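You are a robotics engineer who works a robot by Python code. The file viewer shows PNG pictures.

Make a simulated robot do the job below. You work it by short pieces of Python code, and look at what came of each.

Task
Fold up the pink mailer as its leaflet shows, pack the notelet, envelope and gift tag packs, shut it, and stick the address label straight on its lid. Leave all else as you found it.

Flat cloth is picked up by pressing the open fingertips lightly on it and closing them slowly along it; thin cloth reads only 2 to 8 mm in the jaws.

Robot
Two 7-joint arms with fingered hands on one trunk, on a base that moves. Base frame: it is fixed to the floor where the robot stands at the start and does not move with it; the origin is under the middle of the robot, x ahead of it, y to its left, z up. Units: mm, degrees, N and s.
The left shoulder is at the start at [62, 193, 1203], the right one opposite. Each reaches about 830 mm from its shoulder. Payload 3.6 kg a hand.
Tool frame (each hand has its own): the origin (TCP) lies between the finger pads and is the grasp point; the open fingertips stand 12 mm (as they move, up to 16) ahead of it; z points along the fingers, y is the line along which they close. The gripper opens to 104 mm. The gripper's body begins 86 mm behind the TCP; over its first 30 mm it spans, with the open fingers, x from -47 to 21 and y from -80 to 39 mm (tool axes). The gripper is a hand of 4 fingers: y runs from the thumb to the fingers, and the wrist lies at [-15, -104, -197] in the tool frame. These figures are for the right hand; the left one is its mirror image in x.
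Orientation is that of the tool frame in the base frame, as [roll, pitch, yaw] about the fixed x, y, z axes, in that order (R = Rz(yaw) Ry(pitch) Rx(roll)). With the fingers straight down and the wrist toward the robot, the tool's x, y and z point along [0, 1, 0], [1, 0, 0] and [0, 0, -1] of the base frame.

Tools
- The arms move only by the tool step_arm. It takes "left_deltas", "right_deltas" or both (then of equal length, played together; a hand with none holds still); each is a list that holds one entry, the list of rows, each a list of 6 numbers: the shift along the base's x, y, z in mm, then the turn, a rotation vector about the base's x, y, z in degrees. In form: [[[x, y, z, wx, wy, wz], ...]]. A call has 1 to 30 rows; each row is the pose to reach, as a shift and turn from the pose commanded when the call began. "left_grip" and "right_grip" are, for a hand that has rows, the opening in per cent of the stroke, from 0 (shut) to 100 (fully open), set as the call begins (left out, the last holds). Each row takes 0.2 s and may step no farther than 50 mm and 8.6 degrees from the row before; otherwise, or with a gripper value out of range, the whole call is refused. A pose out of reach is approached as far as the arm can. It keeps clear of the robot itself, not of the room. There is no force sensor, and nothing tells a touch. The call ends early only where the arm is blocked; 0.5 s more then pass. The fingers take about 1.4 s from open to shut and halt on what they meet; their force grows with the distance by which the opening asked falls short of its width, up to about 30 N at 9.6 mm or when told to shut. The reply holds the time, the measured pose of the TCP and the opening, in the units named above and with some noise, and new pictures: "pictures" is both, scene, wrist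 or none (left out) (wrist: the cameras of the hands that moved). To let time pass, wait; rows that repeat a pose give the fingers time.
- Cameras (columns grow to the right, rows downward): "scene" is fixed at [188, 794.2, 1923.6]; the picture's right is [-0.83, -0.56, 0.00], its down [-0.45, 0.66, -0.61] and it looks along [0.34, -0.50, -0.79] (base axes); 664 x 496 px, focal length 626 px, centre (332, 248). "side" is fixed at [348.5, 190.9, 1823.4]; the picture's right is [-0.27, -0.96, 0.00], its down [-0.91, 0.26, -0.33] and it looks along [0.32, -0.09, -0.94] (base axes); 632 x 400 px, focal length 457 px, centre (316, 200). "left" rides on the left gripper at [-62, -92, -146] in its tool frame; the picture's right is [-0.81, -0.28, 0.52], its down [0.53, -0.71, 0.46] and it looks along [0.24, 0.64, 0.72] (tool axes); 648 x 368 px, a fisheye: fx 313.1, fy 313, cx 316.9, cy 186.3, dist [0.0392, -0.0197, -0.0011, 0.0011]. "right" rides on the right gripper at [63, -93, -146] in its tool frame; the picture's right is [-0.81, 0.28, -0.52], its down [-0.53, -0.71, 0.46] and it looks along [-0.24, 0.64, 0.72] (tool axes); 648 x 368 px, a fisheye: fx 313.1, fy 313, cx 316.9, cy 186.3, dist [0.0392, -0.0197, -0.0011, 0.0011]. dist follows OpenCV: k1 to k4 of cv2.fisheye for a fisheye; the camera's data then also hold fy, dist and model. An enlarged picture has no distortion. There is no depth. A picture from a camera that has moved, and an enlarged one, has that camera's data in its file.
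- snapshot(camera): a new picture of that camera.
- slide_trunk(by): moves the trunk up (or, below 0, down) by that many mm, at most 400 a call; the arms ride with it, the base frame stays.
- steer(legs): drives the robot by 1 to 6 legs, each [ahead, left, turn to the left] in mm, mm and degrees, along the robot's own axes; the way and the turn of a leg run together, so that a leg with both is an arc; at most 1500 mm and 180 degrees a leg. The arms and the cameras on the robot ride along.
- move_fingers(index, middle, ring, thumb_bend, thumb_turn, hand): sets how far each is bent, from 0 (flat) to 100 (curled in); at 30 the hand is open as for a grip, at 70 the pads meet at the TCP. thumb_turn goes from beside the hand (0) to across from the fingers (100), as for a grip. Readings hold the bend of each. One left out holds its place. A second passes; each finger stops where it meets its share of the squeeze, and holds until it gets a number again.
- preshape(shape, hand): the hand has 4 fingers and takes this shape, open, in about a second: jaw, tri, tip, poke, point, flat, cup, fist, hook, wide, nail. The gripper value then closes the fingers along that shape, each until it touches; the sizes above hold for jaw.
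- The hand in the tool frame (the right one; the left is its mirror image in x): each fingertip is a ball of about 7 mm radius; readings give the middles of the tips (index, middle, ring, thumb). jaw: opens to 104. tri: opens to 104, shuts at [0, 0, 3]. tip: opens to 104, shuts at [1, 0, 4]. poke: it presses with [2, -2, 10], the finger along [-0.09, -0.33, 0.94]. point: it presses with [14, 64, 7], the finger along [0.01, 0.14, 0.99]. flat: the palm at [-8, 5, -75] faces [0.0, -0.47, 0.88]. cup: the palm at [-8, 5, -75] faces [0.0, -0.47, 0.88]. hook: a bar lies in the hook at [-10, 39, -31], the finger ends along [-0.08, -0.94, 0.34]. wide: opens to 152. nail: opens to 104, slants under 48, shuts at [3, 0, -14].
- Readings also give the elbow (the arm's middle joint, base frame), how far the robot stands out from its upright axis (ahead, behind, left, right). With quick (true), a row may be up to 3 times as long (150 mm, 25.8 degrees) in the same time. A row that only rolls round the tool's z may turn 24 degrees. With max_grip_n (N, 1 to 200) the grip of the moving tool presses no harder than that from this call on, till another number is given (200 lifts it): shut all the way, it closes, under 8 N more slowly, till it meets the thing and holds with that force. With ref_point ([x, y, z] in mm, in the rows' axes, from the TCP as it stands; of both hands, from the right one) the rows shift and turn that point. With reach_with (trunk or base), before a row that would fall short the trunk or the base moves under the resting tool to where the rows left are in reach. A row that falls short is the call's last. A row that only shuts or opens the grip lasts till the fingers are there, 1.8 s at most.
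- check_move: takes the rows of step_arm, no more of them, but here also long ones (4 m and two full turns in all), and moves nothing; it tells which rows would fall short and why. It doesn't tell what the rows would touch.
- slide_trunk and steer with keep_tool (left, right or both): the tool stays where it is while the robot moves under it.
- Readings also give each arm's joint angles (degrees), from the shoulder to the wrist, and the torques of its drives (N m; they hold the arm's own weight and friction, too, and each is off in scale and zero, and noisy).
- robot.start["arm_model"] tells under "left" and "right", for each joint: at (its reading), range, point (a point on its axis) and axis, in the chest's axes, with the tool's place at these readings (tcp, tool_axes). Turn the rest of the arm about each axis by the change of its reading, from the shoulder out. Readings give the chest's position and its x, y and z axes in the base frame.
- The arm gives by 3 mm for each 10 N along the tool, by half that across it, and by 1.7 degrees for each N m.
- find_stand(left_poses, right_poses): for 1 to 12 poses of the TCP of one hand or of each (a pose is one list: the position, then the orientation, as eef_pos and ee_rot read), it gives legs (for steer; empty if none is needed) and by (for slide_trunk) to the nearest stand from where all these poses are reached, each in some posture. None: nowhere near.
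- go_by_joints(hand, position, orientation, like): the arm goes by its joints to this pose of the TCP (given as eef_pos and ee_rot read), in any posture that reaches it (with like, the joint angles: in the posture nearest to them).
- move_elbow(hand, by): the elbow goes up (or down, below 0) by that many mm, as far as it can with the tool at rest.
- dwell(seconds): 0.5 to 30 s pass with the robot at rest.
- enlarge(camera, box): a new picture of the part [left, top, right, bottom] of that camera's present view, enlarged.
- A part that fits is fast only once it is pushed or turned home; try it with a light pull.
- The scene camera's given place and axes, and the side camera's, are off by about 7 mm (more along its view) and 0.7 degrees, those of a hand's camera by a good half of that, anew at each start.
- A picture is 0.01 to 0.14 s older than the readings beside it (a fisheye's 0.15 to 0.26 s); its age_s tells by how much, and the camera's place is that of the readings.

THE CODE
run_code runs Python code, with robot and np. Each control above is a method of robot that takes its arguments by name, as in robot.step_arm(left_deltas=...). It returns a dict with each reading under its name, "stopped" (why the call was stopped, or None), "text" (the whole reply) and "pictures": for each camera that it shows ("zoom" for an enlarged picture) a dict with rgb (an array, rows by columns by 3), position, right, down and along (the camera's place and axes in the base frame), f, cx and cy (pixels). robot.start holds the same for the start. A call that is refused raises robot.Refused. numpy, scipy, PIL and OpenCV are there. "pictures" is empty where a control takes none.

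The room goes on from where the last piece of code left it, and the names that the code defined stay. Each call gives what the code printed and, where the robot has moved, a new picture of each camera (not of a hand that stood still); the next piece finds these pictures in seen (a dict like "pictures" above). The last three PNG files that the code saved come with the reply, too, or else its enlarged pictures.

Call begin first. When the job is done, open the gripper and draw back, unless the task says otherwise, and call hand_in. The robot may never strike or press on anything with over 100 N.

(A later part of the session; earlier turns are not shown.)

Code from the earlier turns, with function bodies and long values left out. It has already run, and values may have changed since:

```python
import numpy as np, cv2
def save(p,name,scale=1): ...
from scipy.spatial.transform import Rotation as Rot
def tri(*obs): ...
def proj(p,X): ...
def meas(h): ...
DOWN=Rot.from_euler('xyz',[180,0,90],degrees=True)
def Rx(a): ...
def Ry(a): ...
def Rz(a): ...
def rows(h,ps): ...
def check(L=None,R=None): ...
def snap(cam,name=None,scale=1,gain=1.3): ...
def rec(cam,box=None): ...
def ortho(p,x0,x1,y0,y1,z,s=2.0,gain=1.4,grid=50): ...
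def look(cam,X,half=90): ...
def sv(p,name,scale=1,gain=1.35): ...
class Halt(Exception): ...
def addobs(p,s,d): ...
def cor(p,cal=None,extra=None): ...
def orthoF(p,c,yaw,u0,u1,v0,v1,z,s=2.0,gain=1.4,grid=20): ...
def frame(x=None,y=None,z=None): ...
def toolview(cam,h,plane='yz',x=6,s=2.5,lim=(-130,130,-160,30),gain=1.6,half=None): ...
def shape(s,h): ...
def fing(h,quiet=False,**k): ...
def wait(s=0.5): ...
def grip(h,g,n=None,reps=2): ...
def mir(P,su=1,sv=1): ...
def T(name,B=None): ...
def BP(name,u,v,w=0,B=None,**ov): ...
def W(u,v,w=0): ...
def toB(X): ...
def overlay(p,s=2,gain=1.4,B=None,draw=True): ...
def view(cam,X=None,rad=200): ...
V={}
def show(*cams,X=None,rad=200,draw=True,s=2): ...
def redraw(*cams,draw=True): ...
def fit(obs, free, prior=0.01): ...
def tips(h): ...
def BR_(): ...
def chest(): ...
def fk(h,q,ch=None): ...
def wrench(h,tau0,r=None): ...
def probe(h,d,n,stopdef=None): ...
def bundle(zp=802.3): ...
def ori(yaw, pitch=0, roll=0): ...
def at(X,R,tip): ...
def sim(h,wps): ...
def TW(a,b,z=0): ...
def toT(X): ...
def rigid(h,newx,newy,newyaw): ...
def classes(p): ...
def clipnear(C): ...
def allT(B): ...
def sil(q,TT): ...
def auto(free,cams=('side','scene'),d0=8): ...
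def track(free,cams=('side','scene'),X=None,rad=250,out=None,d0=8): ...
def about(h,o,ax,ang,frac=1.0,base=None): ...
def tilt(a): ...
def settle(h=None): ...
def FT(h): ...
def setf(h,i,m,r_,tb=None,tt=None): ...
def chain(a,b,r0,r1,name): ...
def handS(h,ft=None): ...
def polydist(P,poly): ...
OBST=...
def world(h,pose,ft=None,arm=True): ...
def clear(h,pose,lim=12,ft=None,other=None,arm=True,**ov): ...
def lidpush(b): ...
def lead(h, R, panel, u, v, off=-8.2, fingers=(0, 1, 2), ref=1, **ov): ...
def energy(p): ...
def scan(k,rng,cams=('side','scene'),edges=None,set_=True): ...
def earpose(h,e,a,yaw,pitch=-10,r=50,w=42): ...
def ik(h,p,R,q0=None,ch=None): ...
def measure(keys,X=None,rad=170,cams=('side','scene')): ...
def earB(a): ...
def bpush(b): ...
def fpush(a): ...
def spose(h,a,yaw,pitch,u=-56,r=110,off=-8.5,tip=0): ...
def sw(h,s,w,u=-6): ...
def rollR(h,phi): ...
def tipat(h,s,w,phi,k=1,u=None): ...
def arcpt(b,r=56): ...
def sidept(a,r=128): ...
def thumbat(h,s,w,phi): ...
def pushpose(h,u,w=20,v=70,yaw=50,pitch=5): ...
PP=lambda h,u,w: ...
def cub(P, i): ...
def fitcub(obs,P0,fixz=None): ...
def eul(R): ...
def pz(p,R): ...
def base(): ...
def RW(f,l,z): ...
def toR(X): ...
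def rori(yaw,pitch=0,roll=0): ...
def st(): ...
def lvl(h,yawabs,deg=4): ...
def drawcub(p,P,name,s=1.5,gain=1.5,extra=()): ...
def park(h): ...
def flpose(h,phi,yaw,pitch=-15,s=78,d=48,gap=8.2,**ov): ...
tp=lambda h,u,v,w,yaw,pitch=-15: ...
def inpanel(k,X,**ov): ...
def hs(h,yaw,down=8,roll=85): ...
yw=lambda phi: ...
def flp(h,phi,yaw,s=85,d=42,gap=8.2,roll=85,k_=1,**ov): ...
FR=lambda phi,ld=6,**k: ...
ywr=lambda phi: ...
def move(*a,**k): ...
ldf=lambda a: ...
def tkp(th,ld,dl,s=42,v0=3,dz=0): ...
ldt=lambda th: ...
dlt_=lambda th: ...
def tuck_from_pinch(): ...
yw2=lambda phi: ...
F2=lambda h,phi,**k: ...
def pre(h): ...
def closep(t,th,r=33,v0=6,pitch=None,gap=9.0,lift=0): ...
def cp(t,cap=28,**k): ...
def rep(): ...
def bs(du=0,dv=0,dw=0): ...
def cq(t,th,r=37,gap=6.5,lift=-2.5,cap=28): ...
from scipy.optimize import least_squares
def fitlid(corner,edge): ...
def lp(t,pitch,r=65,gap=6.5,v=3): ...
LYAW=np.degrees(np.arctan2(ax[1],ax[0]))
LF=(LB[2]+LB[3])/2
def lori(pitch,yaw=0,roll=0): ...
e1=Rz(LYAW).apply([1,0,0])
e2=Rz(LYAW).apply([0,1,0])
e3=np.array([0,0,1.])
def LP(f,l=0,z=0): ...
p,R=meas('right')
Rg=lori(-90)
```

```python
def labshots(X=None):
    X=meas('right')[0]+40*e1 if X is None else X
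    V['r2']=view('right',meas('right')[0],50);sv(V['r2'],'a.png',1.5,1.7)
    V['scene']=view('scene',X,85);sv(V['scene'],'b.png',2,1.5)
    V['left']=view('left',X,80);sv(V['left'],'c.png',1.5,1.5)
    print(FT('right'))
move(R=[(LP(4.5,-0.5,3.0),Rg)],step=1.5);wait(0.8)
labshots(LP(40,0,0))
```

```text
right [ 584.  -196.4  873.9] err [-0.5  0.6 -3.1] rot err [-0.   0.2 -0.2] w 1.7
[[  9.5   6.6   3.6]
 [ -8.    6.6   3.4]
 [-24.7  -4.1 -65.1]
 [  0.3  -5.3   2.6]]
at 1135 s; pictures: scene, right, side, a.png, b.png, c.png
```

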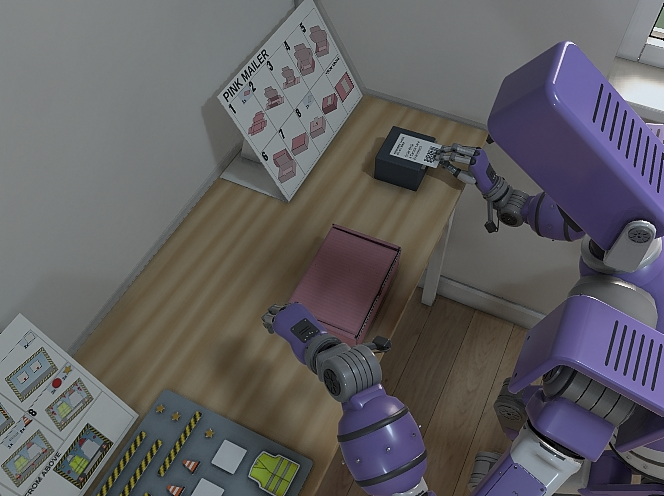

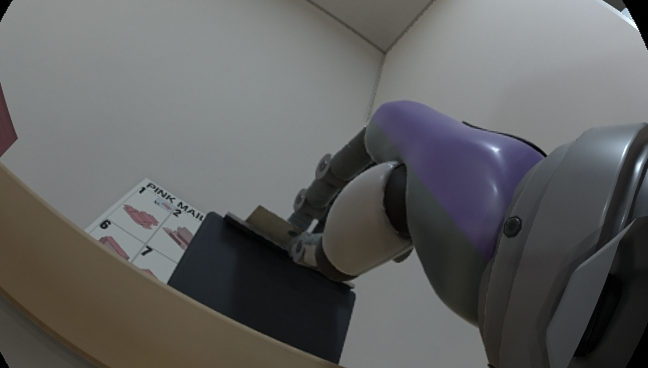

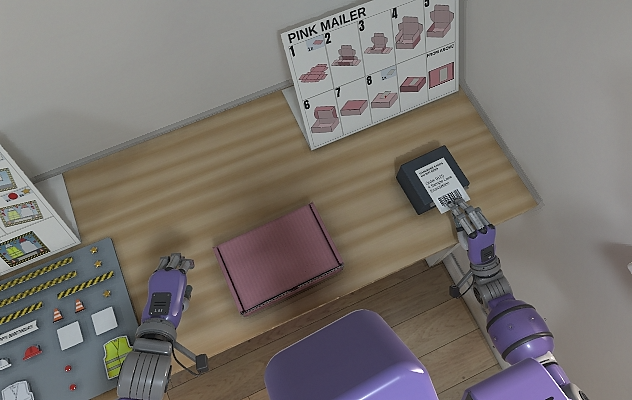

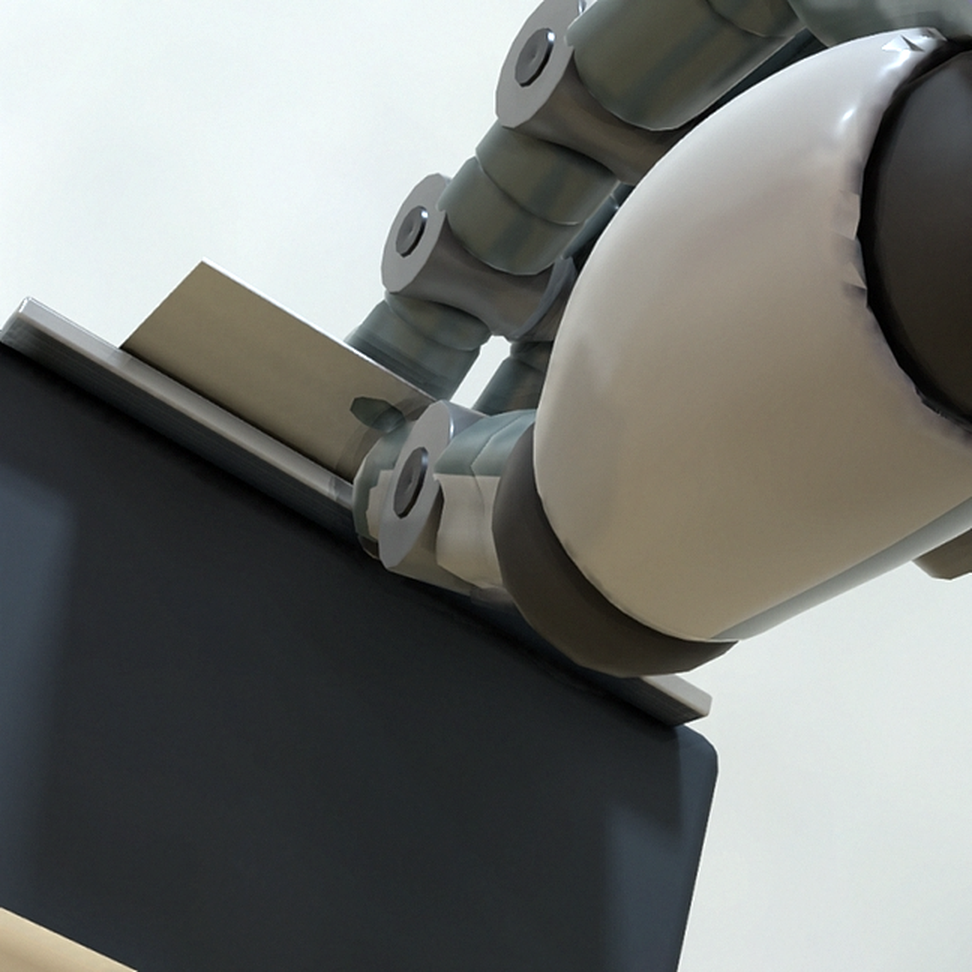

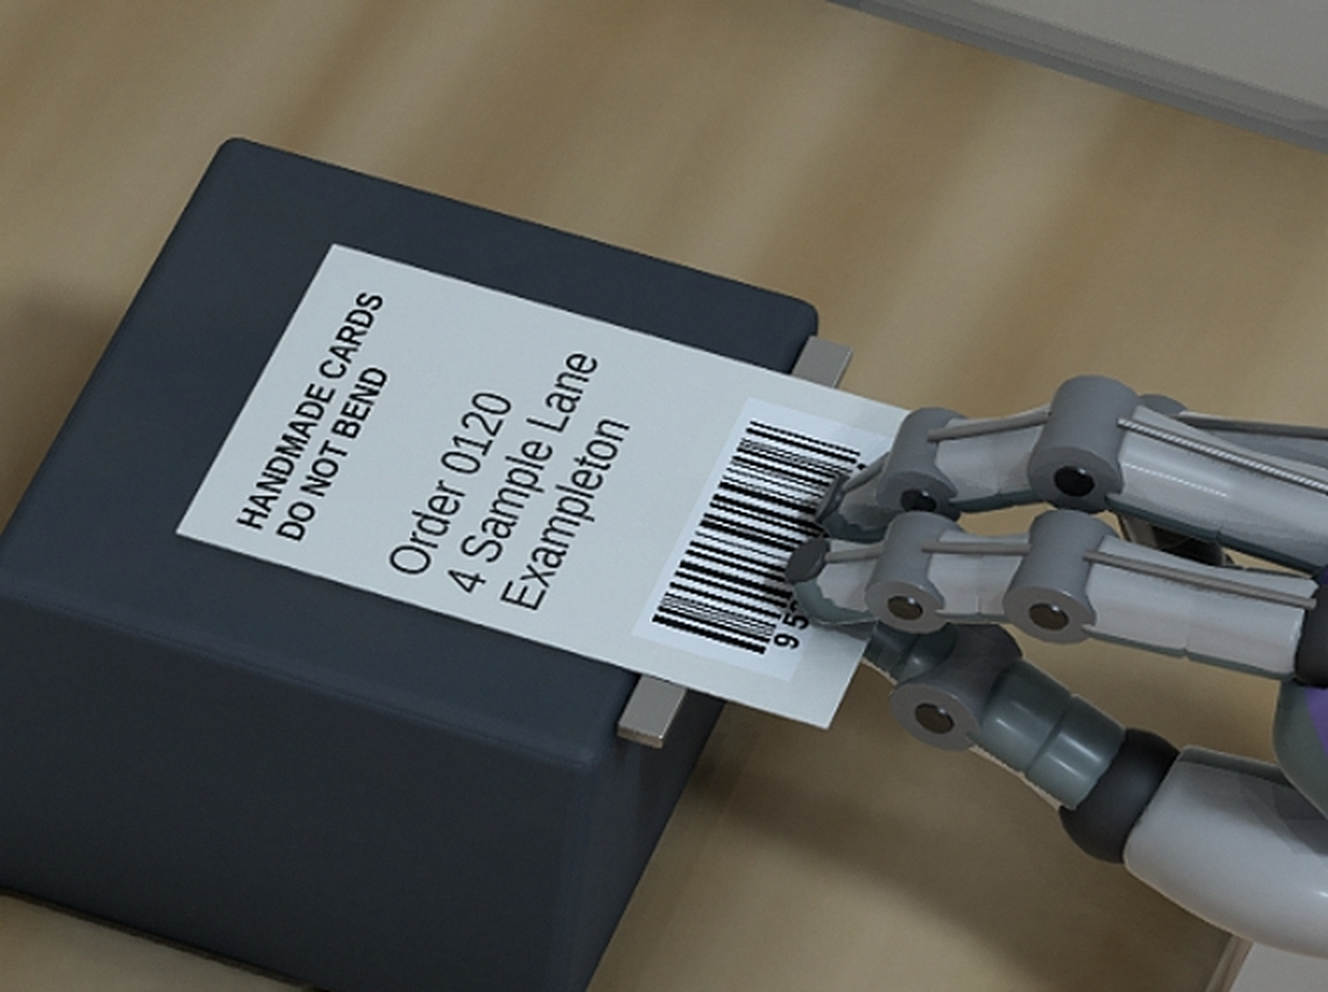

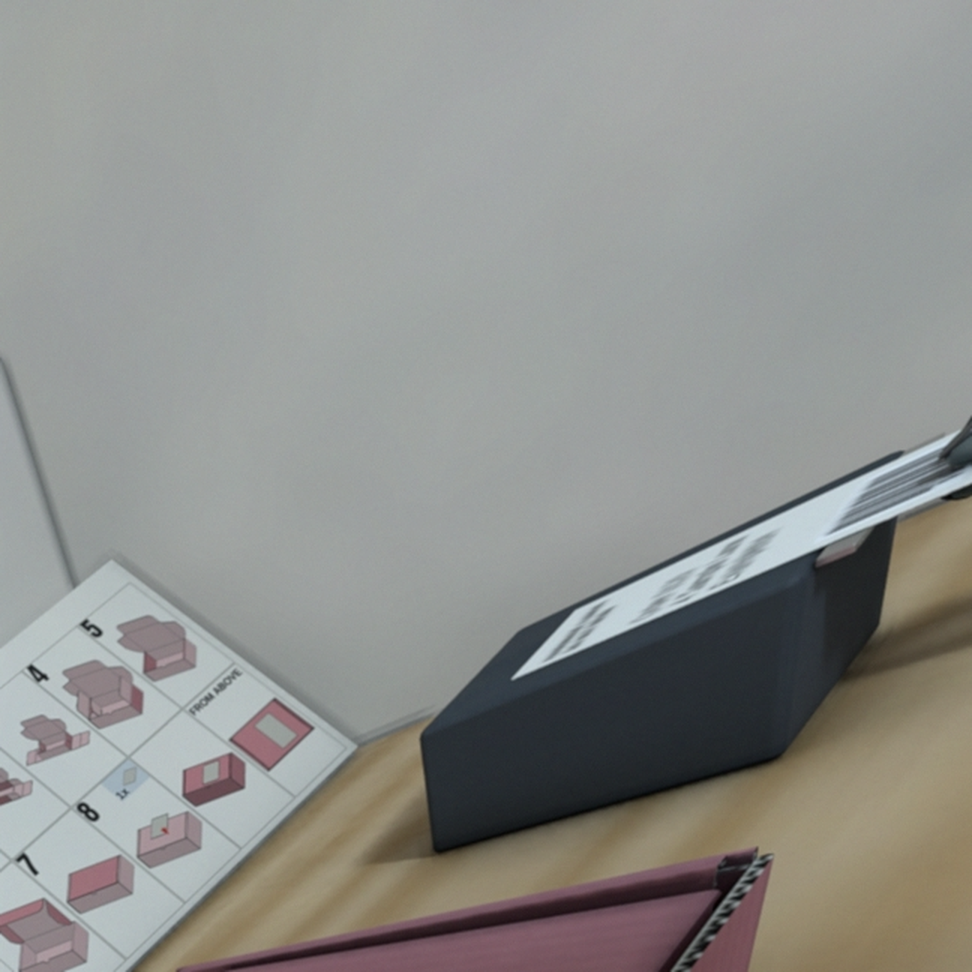

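```python
grip('right',10,7,reps=3);settle('right')
move(R=[(LP(11,-0.5,2.0),Rg)],step=3);wait(0.8)
print((tips('right')-LF)@np.c_[e1,e2,e3])
grip('right',0,7,reps=3);settle('right');grip('right',0,15,reps=3);settle('right')
print((tips('right')-LF)@np.c_[e1,e2,e3])
tau0=np.array(wait(0.5)['right_joint torques'])
for z in (4,6,8):
    move(R=[(LP(11,-0.5,z),Rg)],step=1);wait(0.5);print(z,((tips('right')-LF)@np.c_[e1,e2,e3])[[0,1,3]].round(1).tolist(),wrench('right',tau0))
labshots(LP(40,0,0))
```

```text
right w 9.5 [66.0, 66.0, 95.0, 67.0, 100.0] [[9.7, 12.6, 3.6], [-7.8, 11.6, 3.6], [-24.9, -7.0, -55.2], [0.4, -13.8, 2.3]] 
right [66.0, 66.0, 95.0, 67.0, 100.0] [[9.7, 12.6, 3.6], [-7.8, 11.6, 3.6], [-24.9, -7.0, -55.2], [0.4, -13.8, 2.3]]
right [ 590.2 -194.4  873.3] err [-0.7  1.5 -2.7] rot err [-0.   0.2 -0.1] w 9.4
[[ 14.2  10.7  12. ]
 [ 14.2  -6.8  11. ]
 [-44.6 -23.9  -7.5]
 [ 12.9   1.4 -14.4]]
right w 0.0 [70.0, 70.0, 98.0, 70.0, 100.0] [[8.8, 6.7, 3.9], [-7.9, 5.2, 4.8], [-25.1, -7.2, -59.0], [-0.7, -4.5, 3.4]] 
right [70.0, 70.0, 100.0, 70.0, 100.0] [[8.8, 6.7, 3.9], [-9.6, 6.5, 5.4], [-25.1, -4.6, -64.3], [-0.7, -4.5, 3.4]]
right w 0.0 [70.0, 70.0, 100.0, 70.0, 100.0] [[8.5, 6.2, 3.3], [-8.0, 6.9, 5.0], [-24.5, -4.2, -65.8], [0.2, -4.2, 3.2]] 
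right [70.0, 70.0, 100.0, 70.0, 100.0] [[8.5, 6.2, 3.3], [-9.1, 6.5, 4.6], [-24.5, -4.2, -65.8], [-0.6, -4.5, 2.6]]
[[ 13.5   9.5   6.1]
 [ 14.8  -8.2   6.5]
 [-55.6 -23.5  -4.2]
 [ 12.8   0.3  -4.5]]
right [ 590.4 -194.8  874.2] err [-0.5  1.1 -3.8] rot err [-0.1  0.2 -0.3] w 0.0
4 [[14.1, 9.1, 6.6], [15.3, -8.5, 7.0], [13.3, 0.0, -4.1]] [-1.6 -0.7 -2.2]
right [ 590.  -195.2  877.9] err [-0.9  0.7 -2.1] rot err [-0.   0.1 -0.3] w 0.0
6 [[13.5, 8.8, 9.9], [15.0, -10.2, 8.7], [12.8, -0.3, -0.8]] [-0.  -0.5 -2.5]
right [ 589.  -194.7  879.6] err [-1.9  1.2 -2.4] rot err [-0.   0.1 -0.1] w 0.0
8 [[12.7, 9.5, 11.7], [13.4, -8.3, 10.2], [12.0, 0.4, 1.0]] [-0.3 -1.  -2.5]
[[  8.5   6.2   3.3]
 [ -9.3   4.7   4. ]
 [-24.5  -4.2 -65.8]
 [ -0.6  -4.5   2.6]]
at 1148 s; pictures: scene, right, side, a.png, b.png, c.png
```

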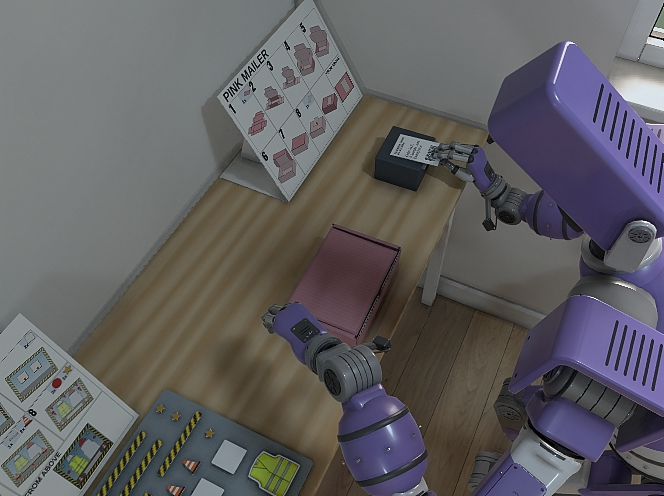

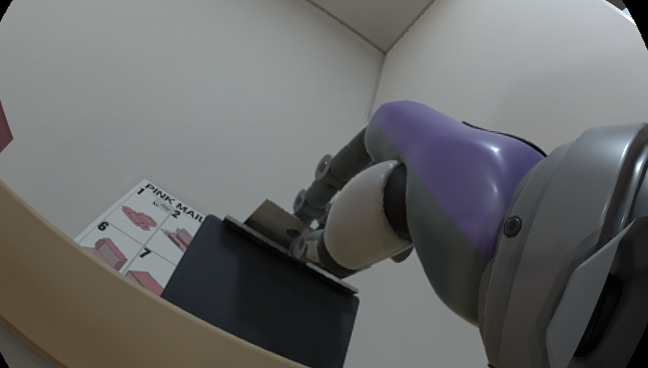

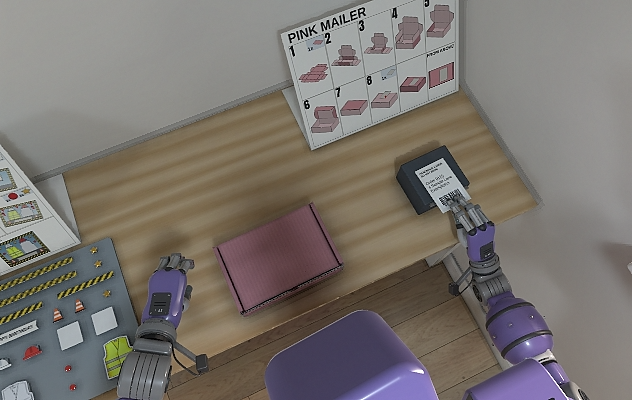

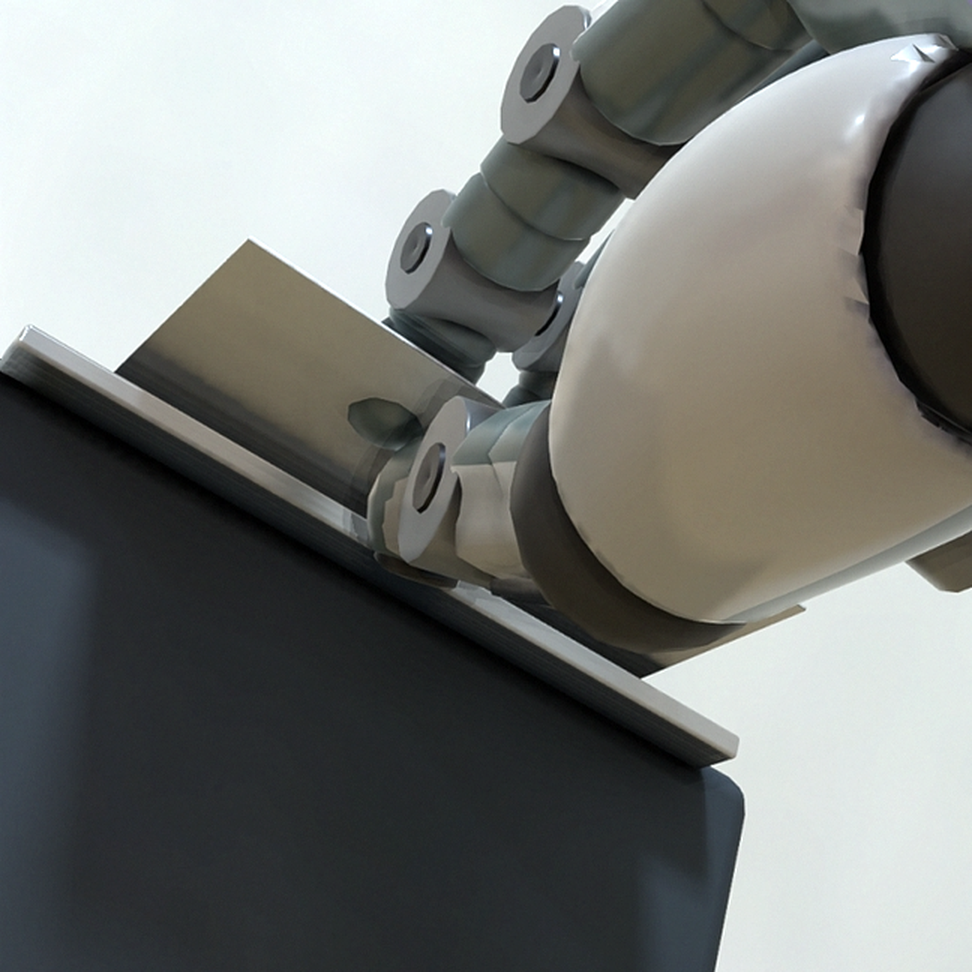

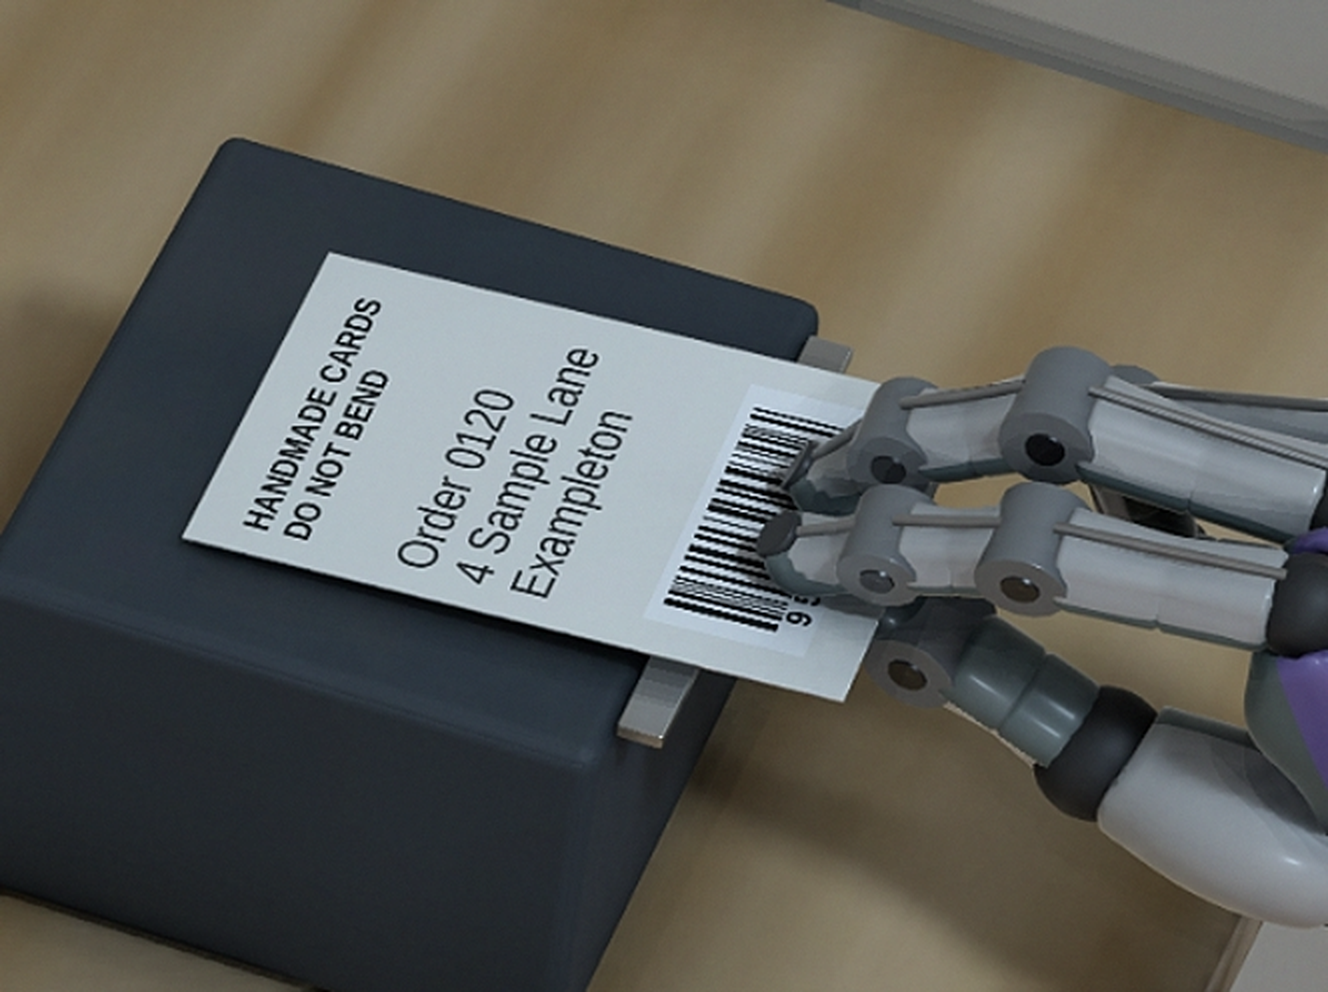

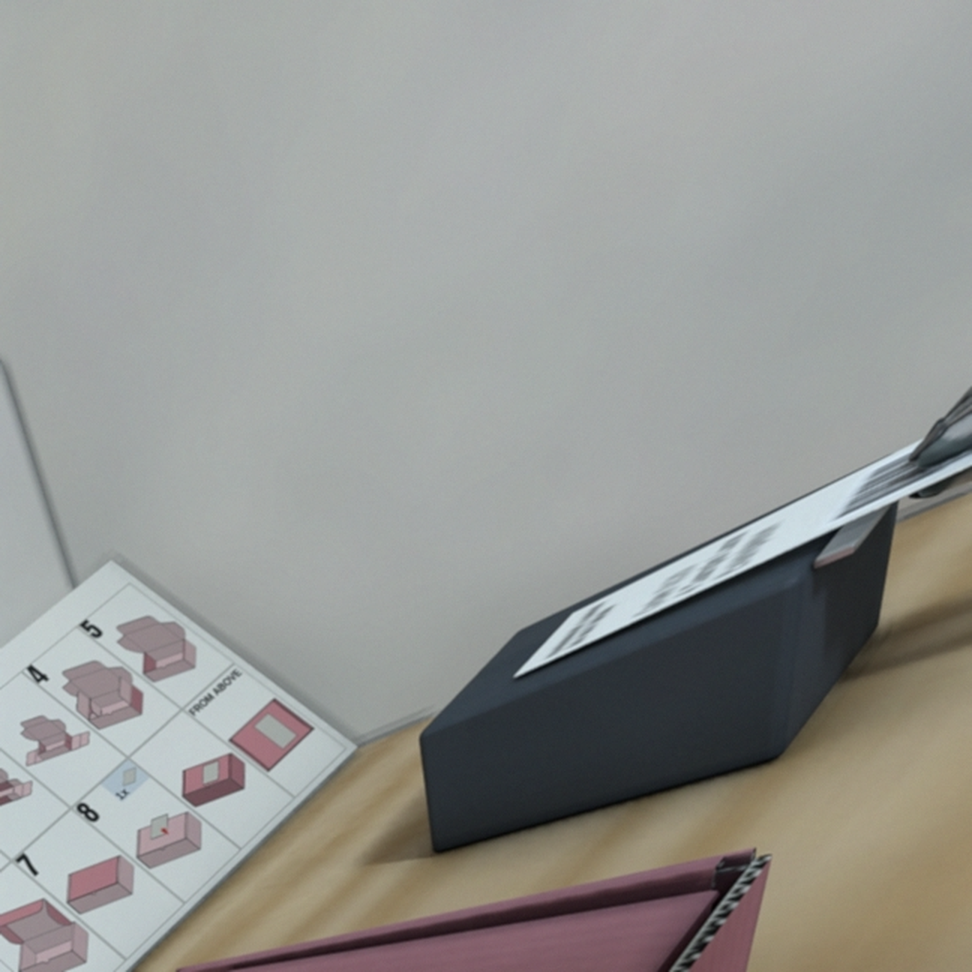

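```python
move(R=[(LP(11,-0.5,28),Rg)],step=2);wait(1.0)
labshots(LP(50,0,15))
```

```text
right [ 589.9 -196.1  900.6] err [-1.  -0.2 -1.4] rot err [-0.   0.1 -0.2] w 0.0
[[  8.1   5.5   3.5]
 [ -8.7   5.5   3.8]
 [-24.5  -4.2 -65.8]
 [ -1.7  -5.    1.8]]
at 1151 s; pictures: scene, right, side, a.png, b.png, c.png
```

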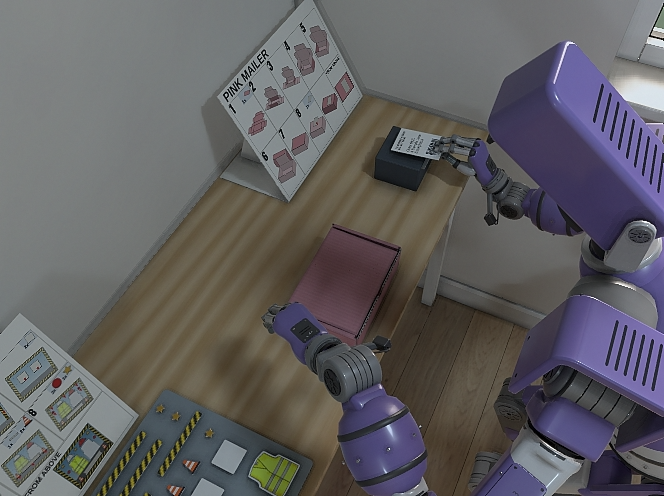

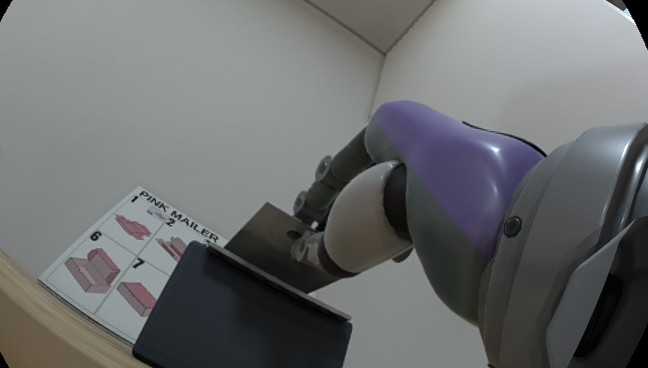

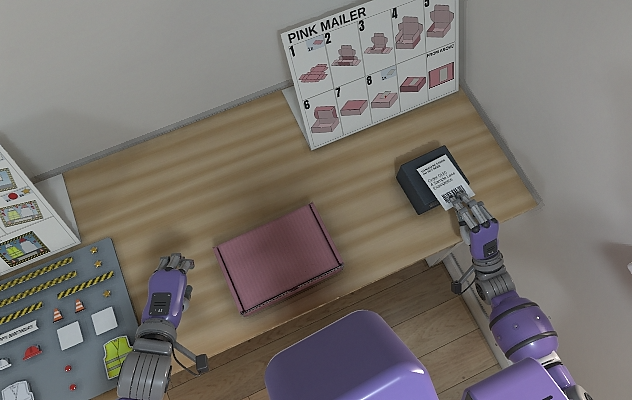

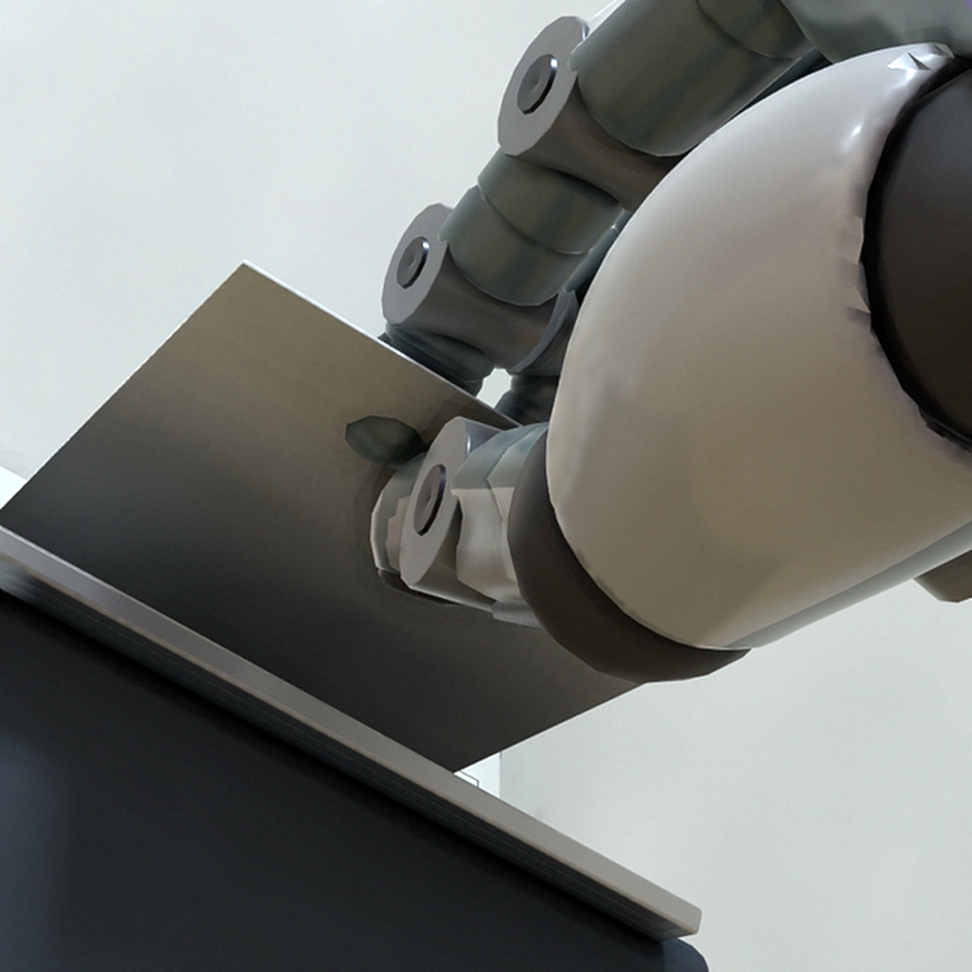

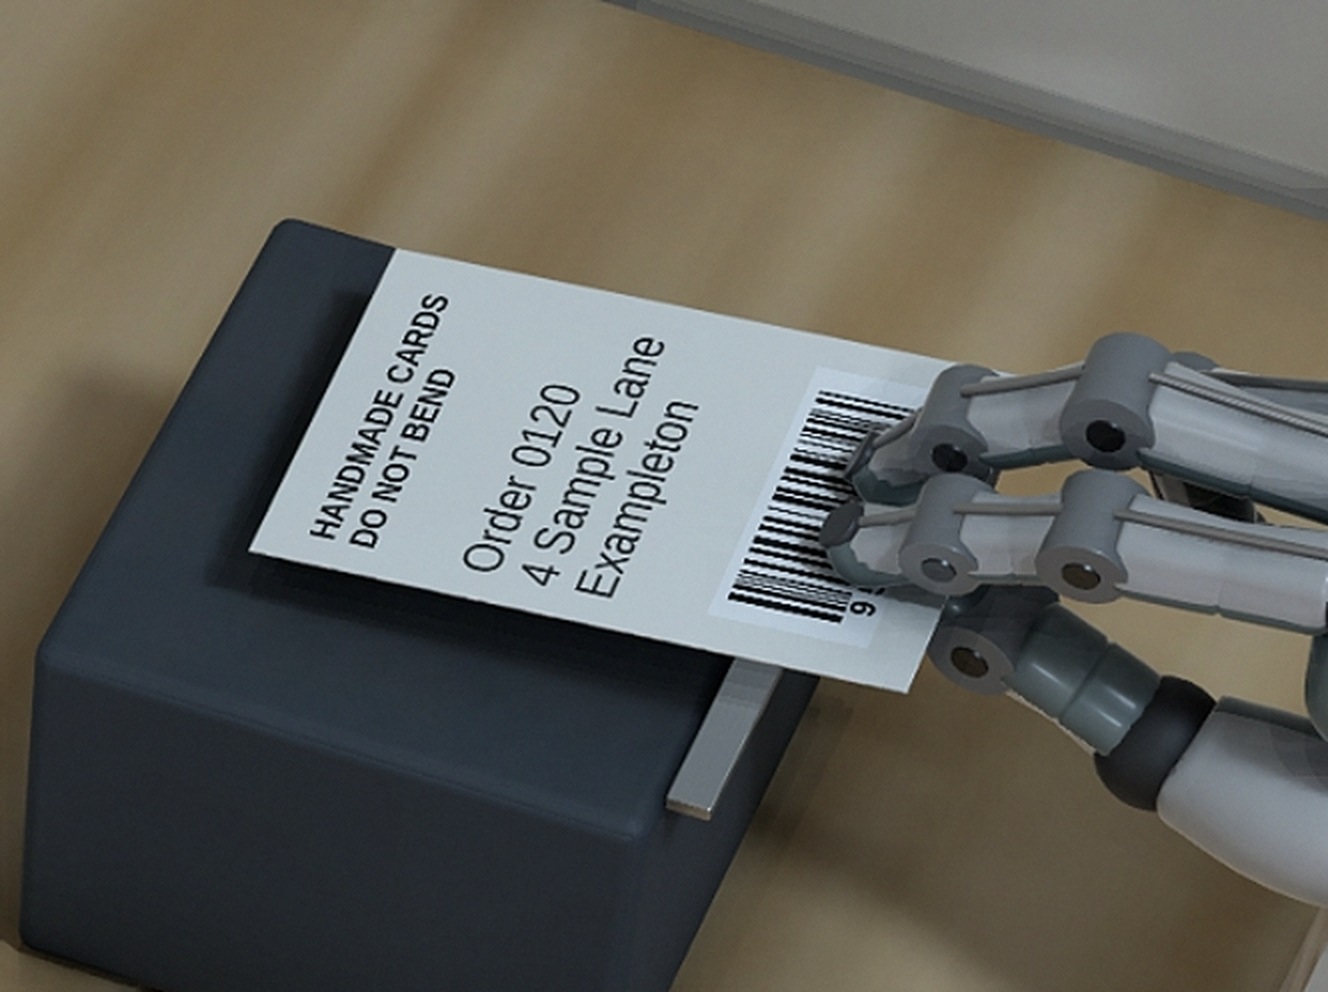

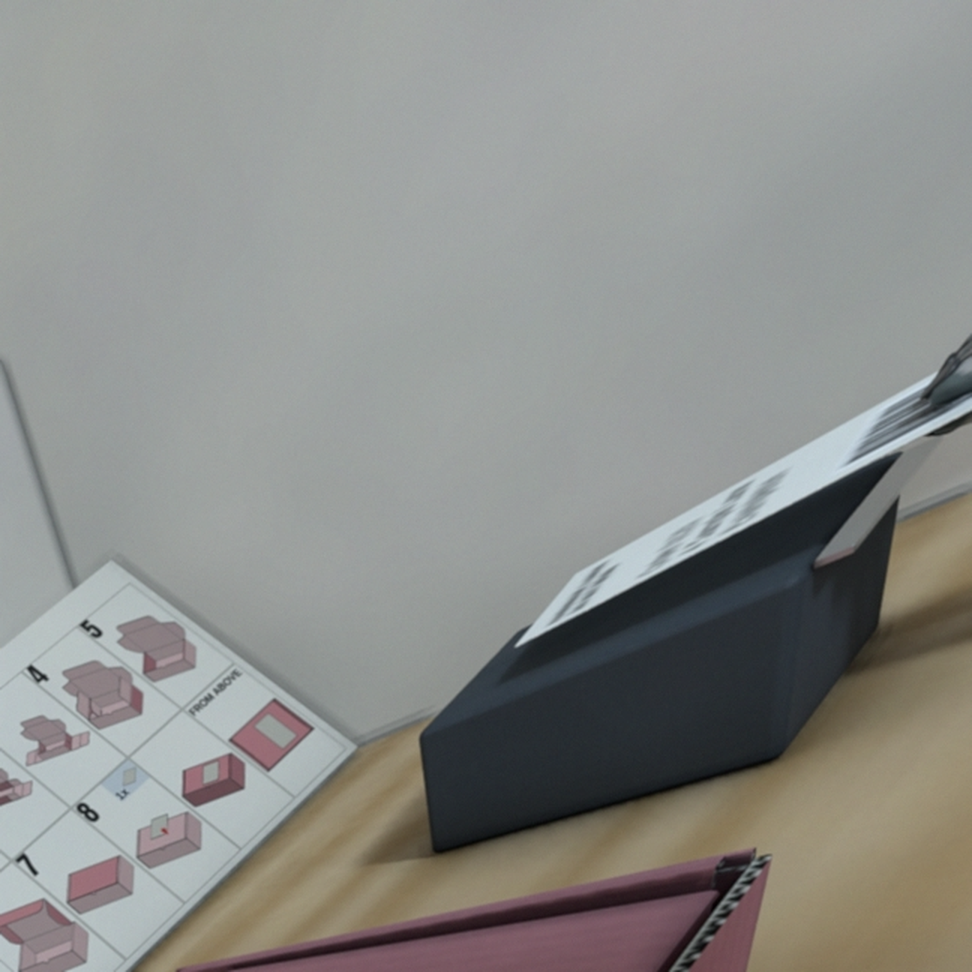

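```python
from scipy.ndimage import map_coordinates,gaussian_filter1d
LC=np.array([[0,38,0],[114,38,0],[114,-38,0],[0,-38,0.]])   # FL,BL,BR,FR; x from the near edge away
def labpts(L): return L[1].apply(LC)+L[0]
def labfit(L,cams,rngs=(14,6,3),skip=(12,),flat=None,verbose=True):
    p0,R0=L
    def mk(x): return (p0+x[:3],Rot.from_rotvec(np.radians(x[3:]))*R0)
    x=np.zeros(6)
    for rg in rngs:
        obs=[]
        for c in cams:
            q=cor(V[c]);im=V[c]['rgb'].astype(float);g=im.min(axis=2)
            C=labpts(mk(x));uv=proj(q,C);cen=uv.mean(0)
            for i in range(4):
                a,b=uv[i],uv[(i+1)%4];d=(b-a)/np.linalg.norm(b-a);n=np.array([-d[1],d[0]]);n=n if n@(a-cen)>0 else -n
                for s in np.linspace(.08,.92,22):
                    m=a+(b-a)*s;ts=np.arange(-rg,rg+.01,.25);P=m+ts[:,None]*n
                    if (P<1).any() or (P[:,0]>g.shape[1]-2).any() or (P[:,1]>g.shape[0]-2).any(): continue
                    v=np.mean([map_coordinates(g,(P+k*d)[:,::-1].T,order=1) for k in(-1.5,0,1.5)],axis=0);dv=gaussian_filter1d(v,3,order=1)*4
                    j=dv.argmin()
                    if dv[j]<-6 and 2<j<len(ts)-3 and v[max(0,j-10)]>85: obs.append((c,q,i,P[j]+0.5))
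        def f(x):
            C=labpts(mk(x));U={c:proj(cor(V[c]),C) for c in cams};o=[]
            for c,q,i,P in obs:
                a,b=U[c][i],U[c][(i+1)%4];d=(b-a)/np.linalg.norm(b-a);w=P-a;o.append(d[0]*w[1]-d[1]*w[0])
            return np.r_[o,x*0.01]
        s=least_squares(f,x,loss='cauchy',f_scale=1.0);x=s.x
    if verbose: print('n',{c:[sum(1 for o in obs if o[0]==c and o[2]==i) for i in range(4)] for c in cams},'med res',np.median(abs(s.fun[:-6])).round(2))
    return mk(x)
def labdraw(L,c,name,gain=1.4):
    s=2 if c in('side','scene') else 1.5;im=overlay(V[c],s,gain,draw=False);C=labpts(L);q=cor(V[c])
    for i in range(4):
        for u,v in proj(q,np.linspace(C[i],C[(i+1)%4],25))*s: cv2.circle(im,(int(u),int(v)),1,(0,255,0),-1)
    save(im,name)
def intool(L):
    p,R=meas('right');Rn=R*DOWN.inv()*Ry(90);return Rn.inv().apply(L[0]-p),(Rn.inv()*L[1]).as_euler('xyz',degrees=True)
L0=(LP(-1,0,29),Rz(LYAW)*Ry(9))
V['side']=view('side',LP(50,0,15),85)
L1=labfit(L0,('scene','side'));print((labpts(L1)-LF)@np.c_[e1,e2,e3],intool(L1))
wait(3)
for c in('scene','side'): V[c]=view(c,LP(50,0,15),85)
L2=labfit(L1,('scene','side'));print((labpts(L2)-LF)@np.c_[e1,e2,e3],intool(L2),FT('right'))
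labdraw(L2,'scene','a.png');labdraw(L2,'side','b.png');labdraw(L2,'left','c.png')
```

```text
n {'scene': [22, 22, 20, 4], 'side': [22, 22, 22, 8]} med res 0.15
[[ -2.4  35.7  24.1]
 [111.2  38.6  14.9]
 [113.4 -37.3  17.9]
 [ -0.2 -40.2  27.1]] (array([-11.3,  -2. ,  -0.8]), array([-2.3,  4.6,  1.6]))
n {'scene': [22, 22, 20, 5], 'side': [22, 22, 22, 9]} med res 0.14
[[ -1.3  36.6  25.3]
 [112.3  37.3  15.4]
 [112.8 -38.7  16.2]
 [ -0.8 -39.4  26.1]] (array([-11. ,  -1.1,  -0.7]), array([-0.6,  5. ,  0.5])) [[  8.1   5.5   3.5]
 [ -7.8   5.8   4.3]
 [-24.5  -4.2 -65.8]
 [ -0.5  -5.4   3.4]]
at 1154 s; pictures: scene, side, a.png, b.png, c.png
```

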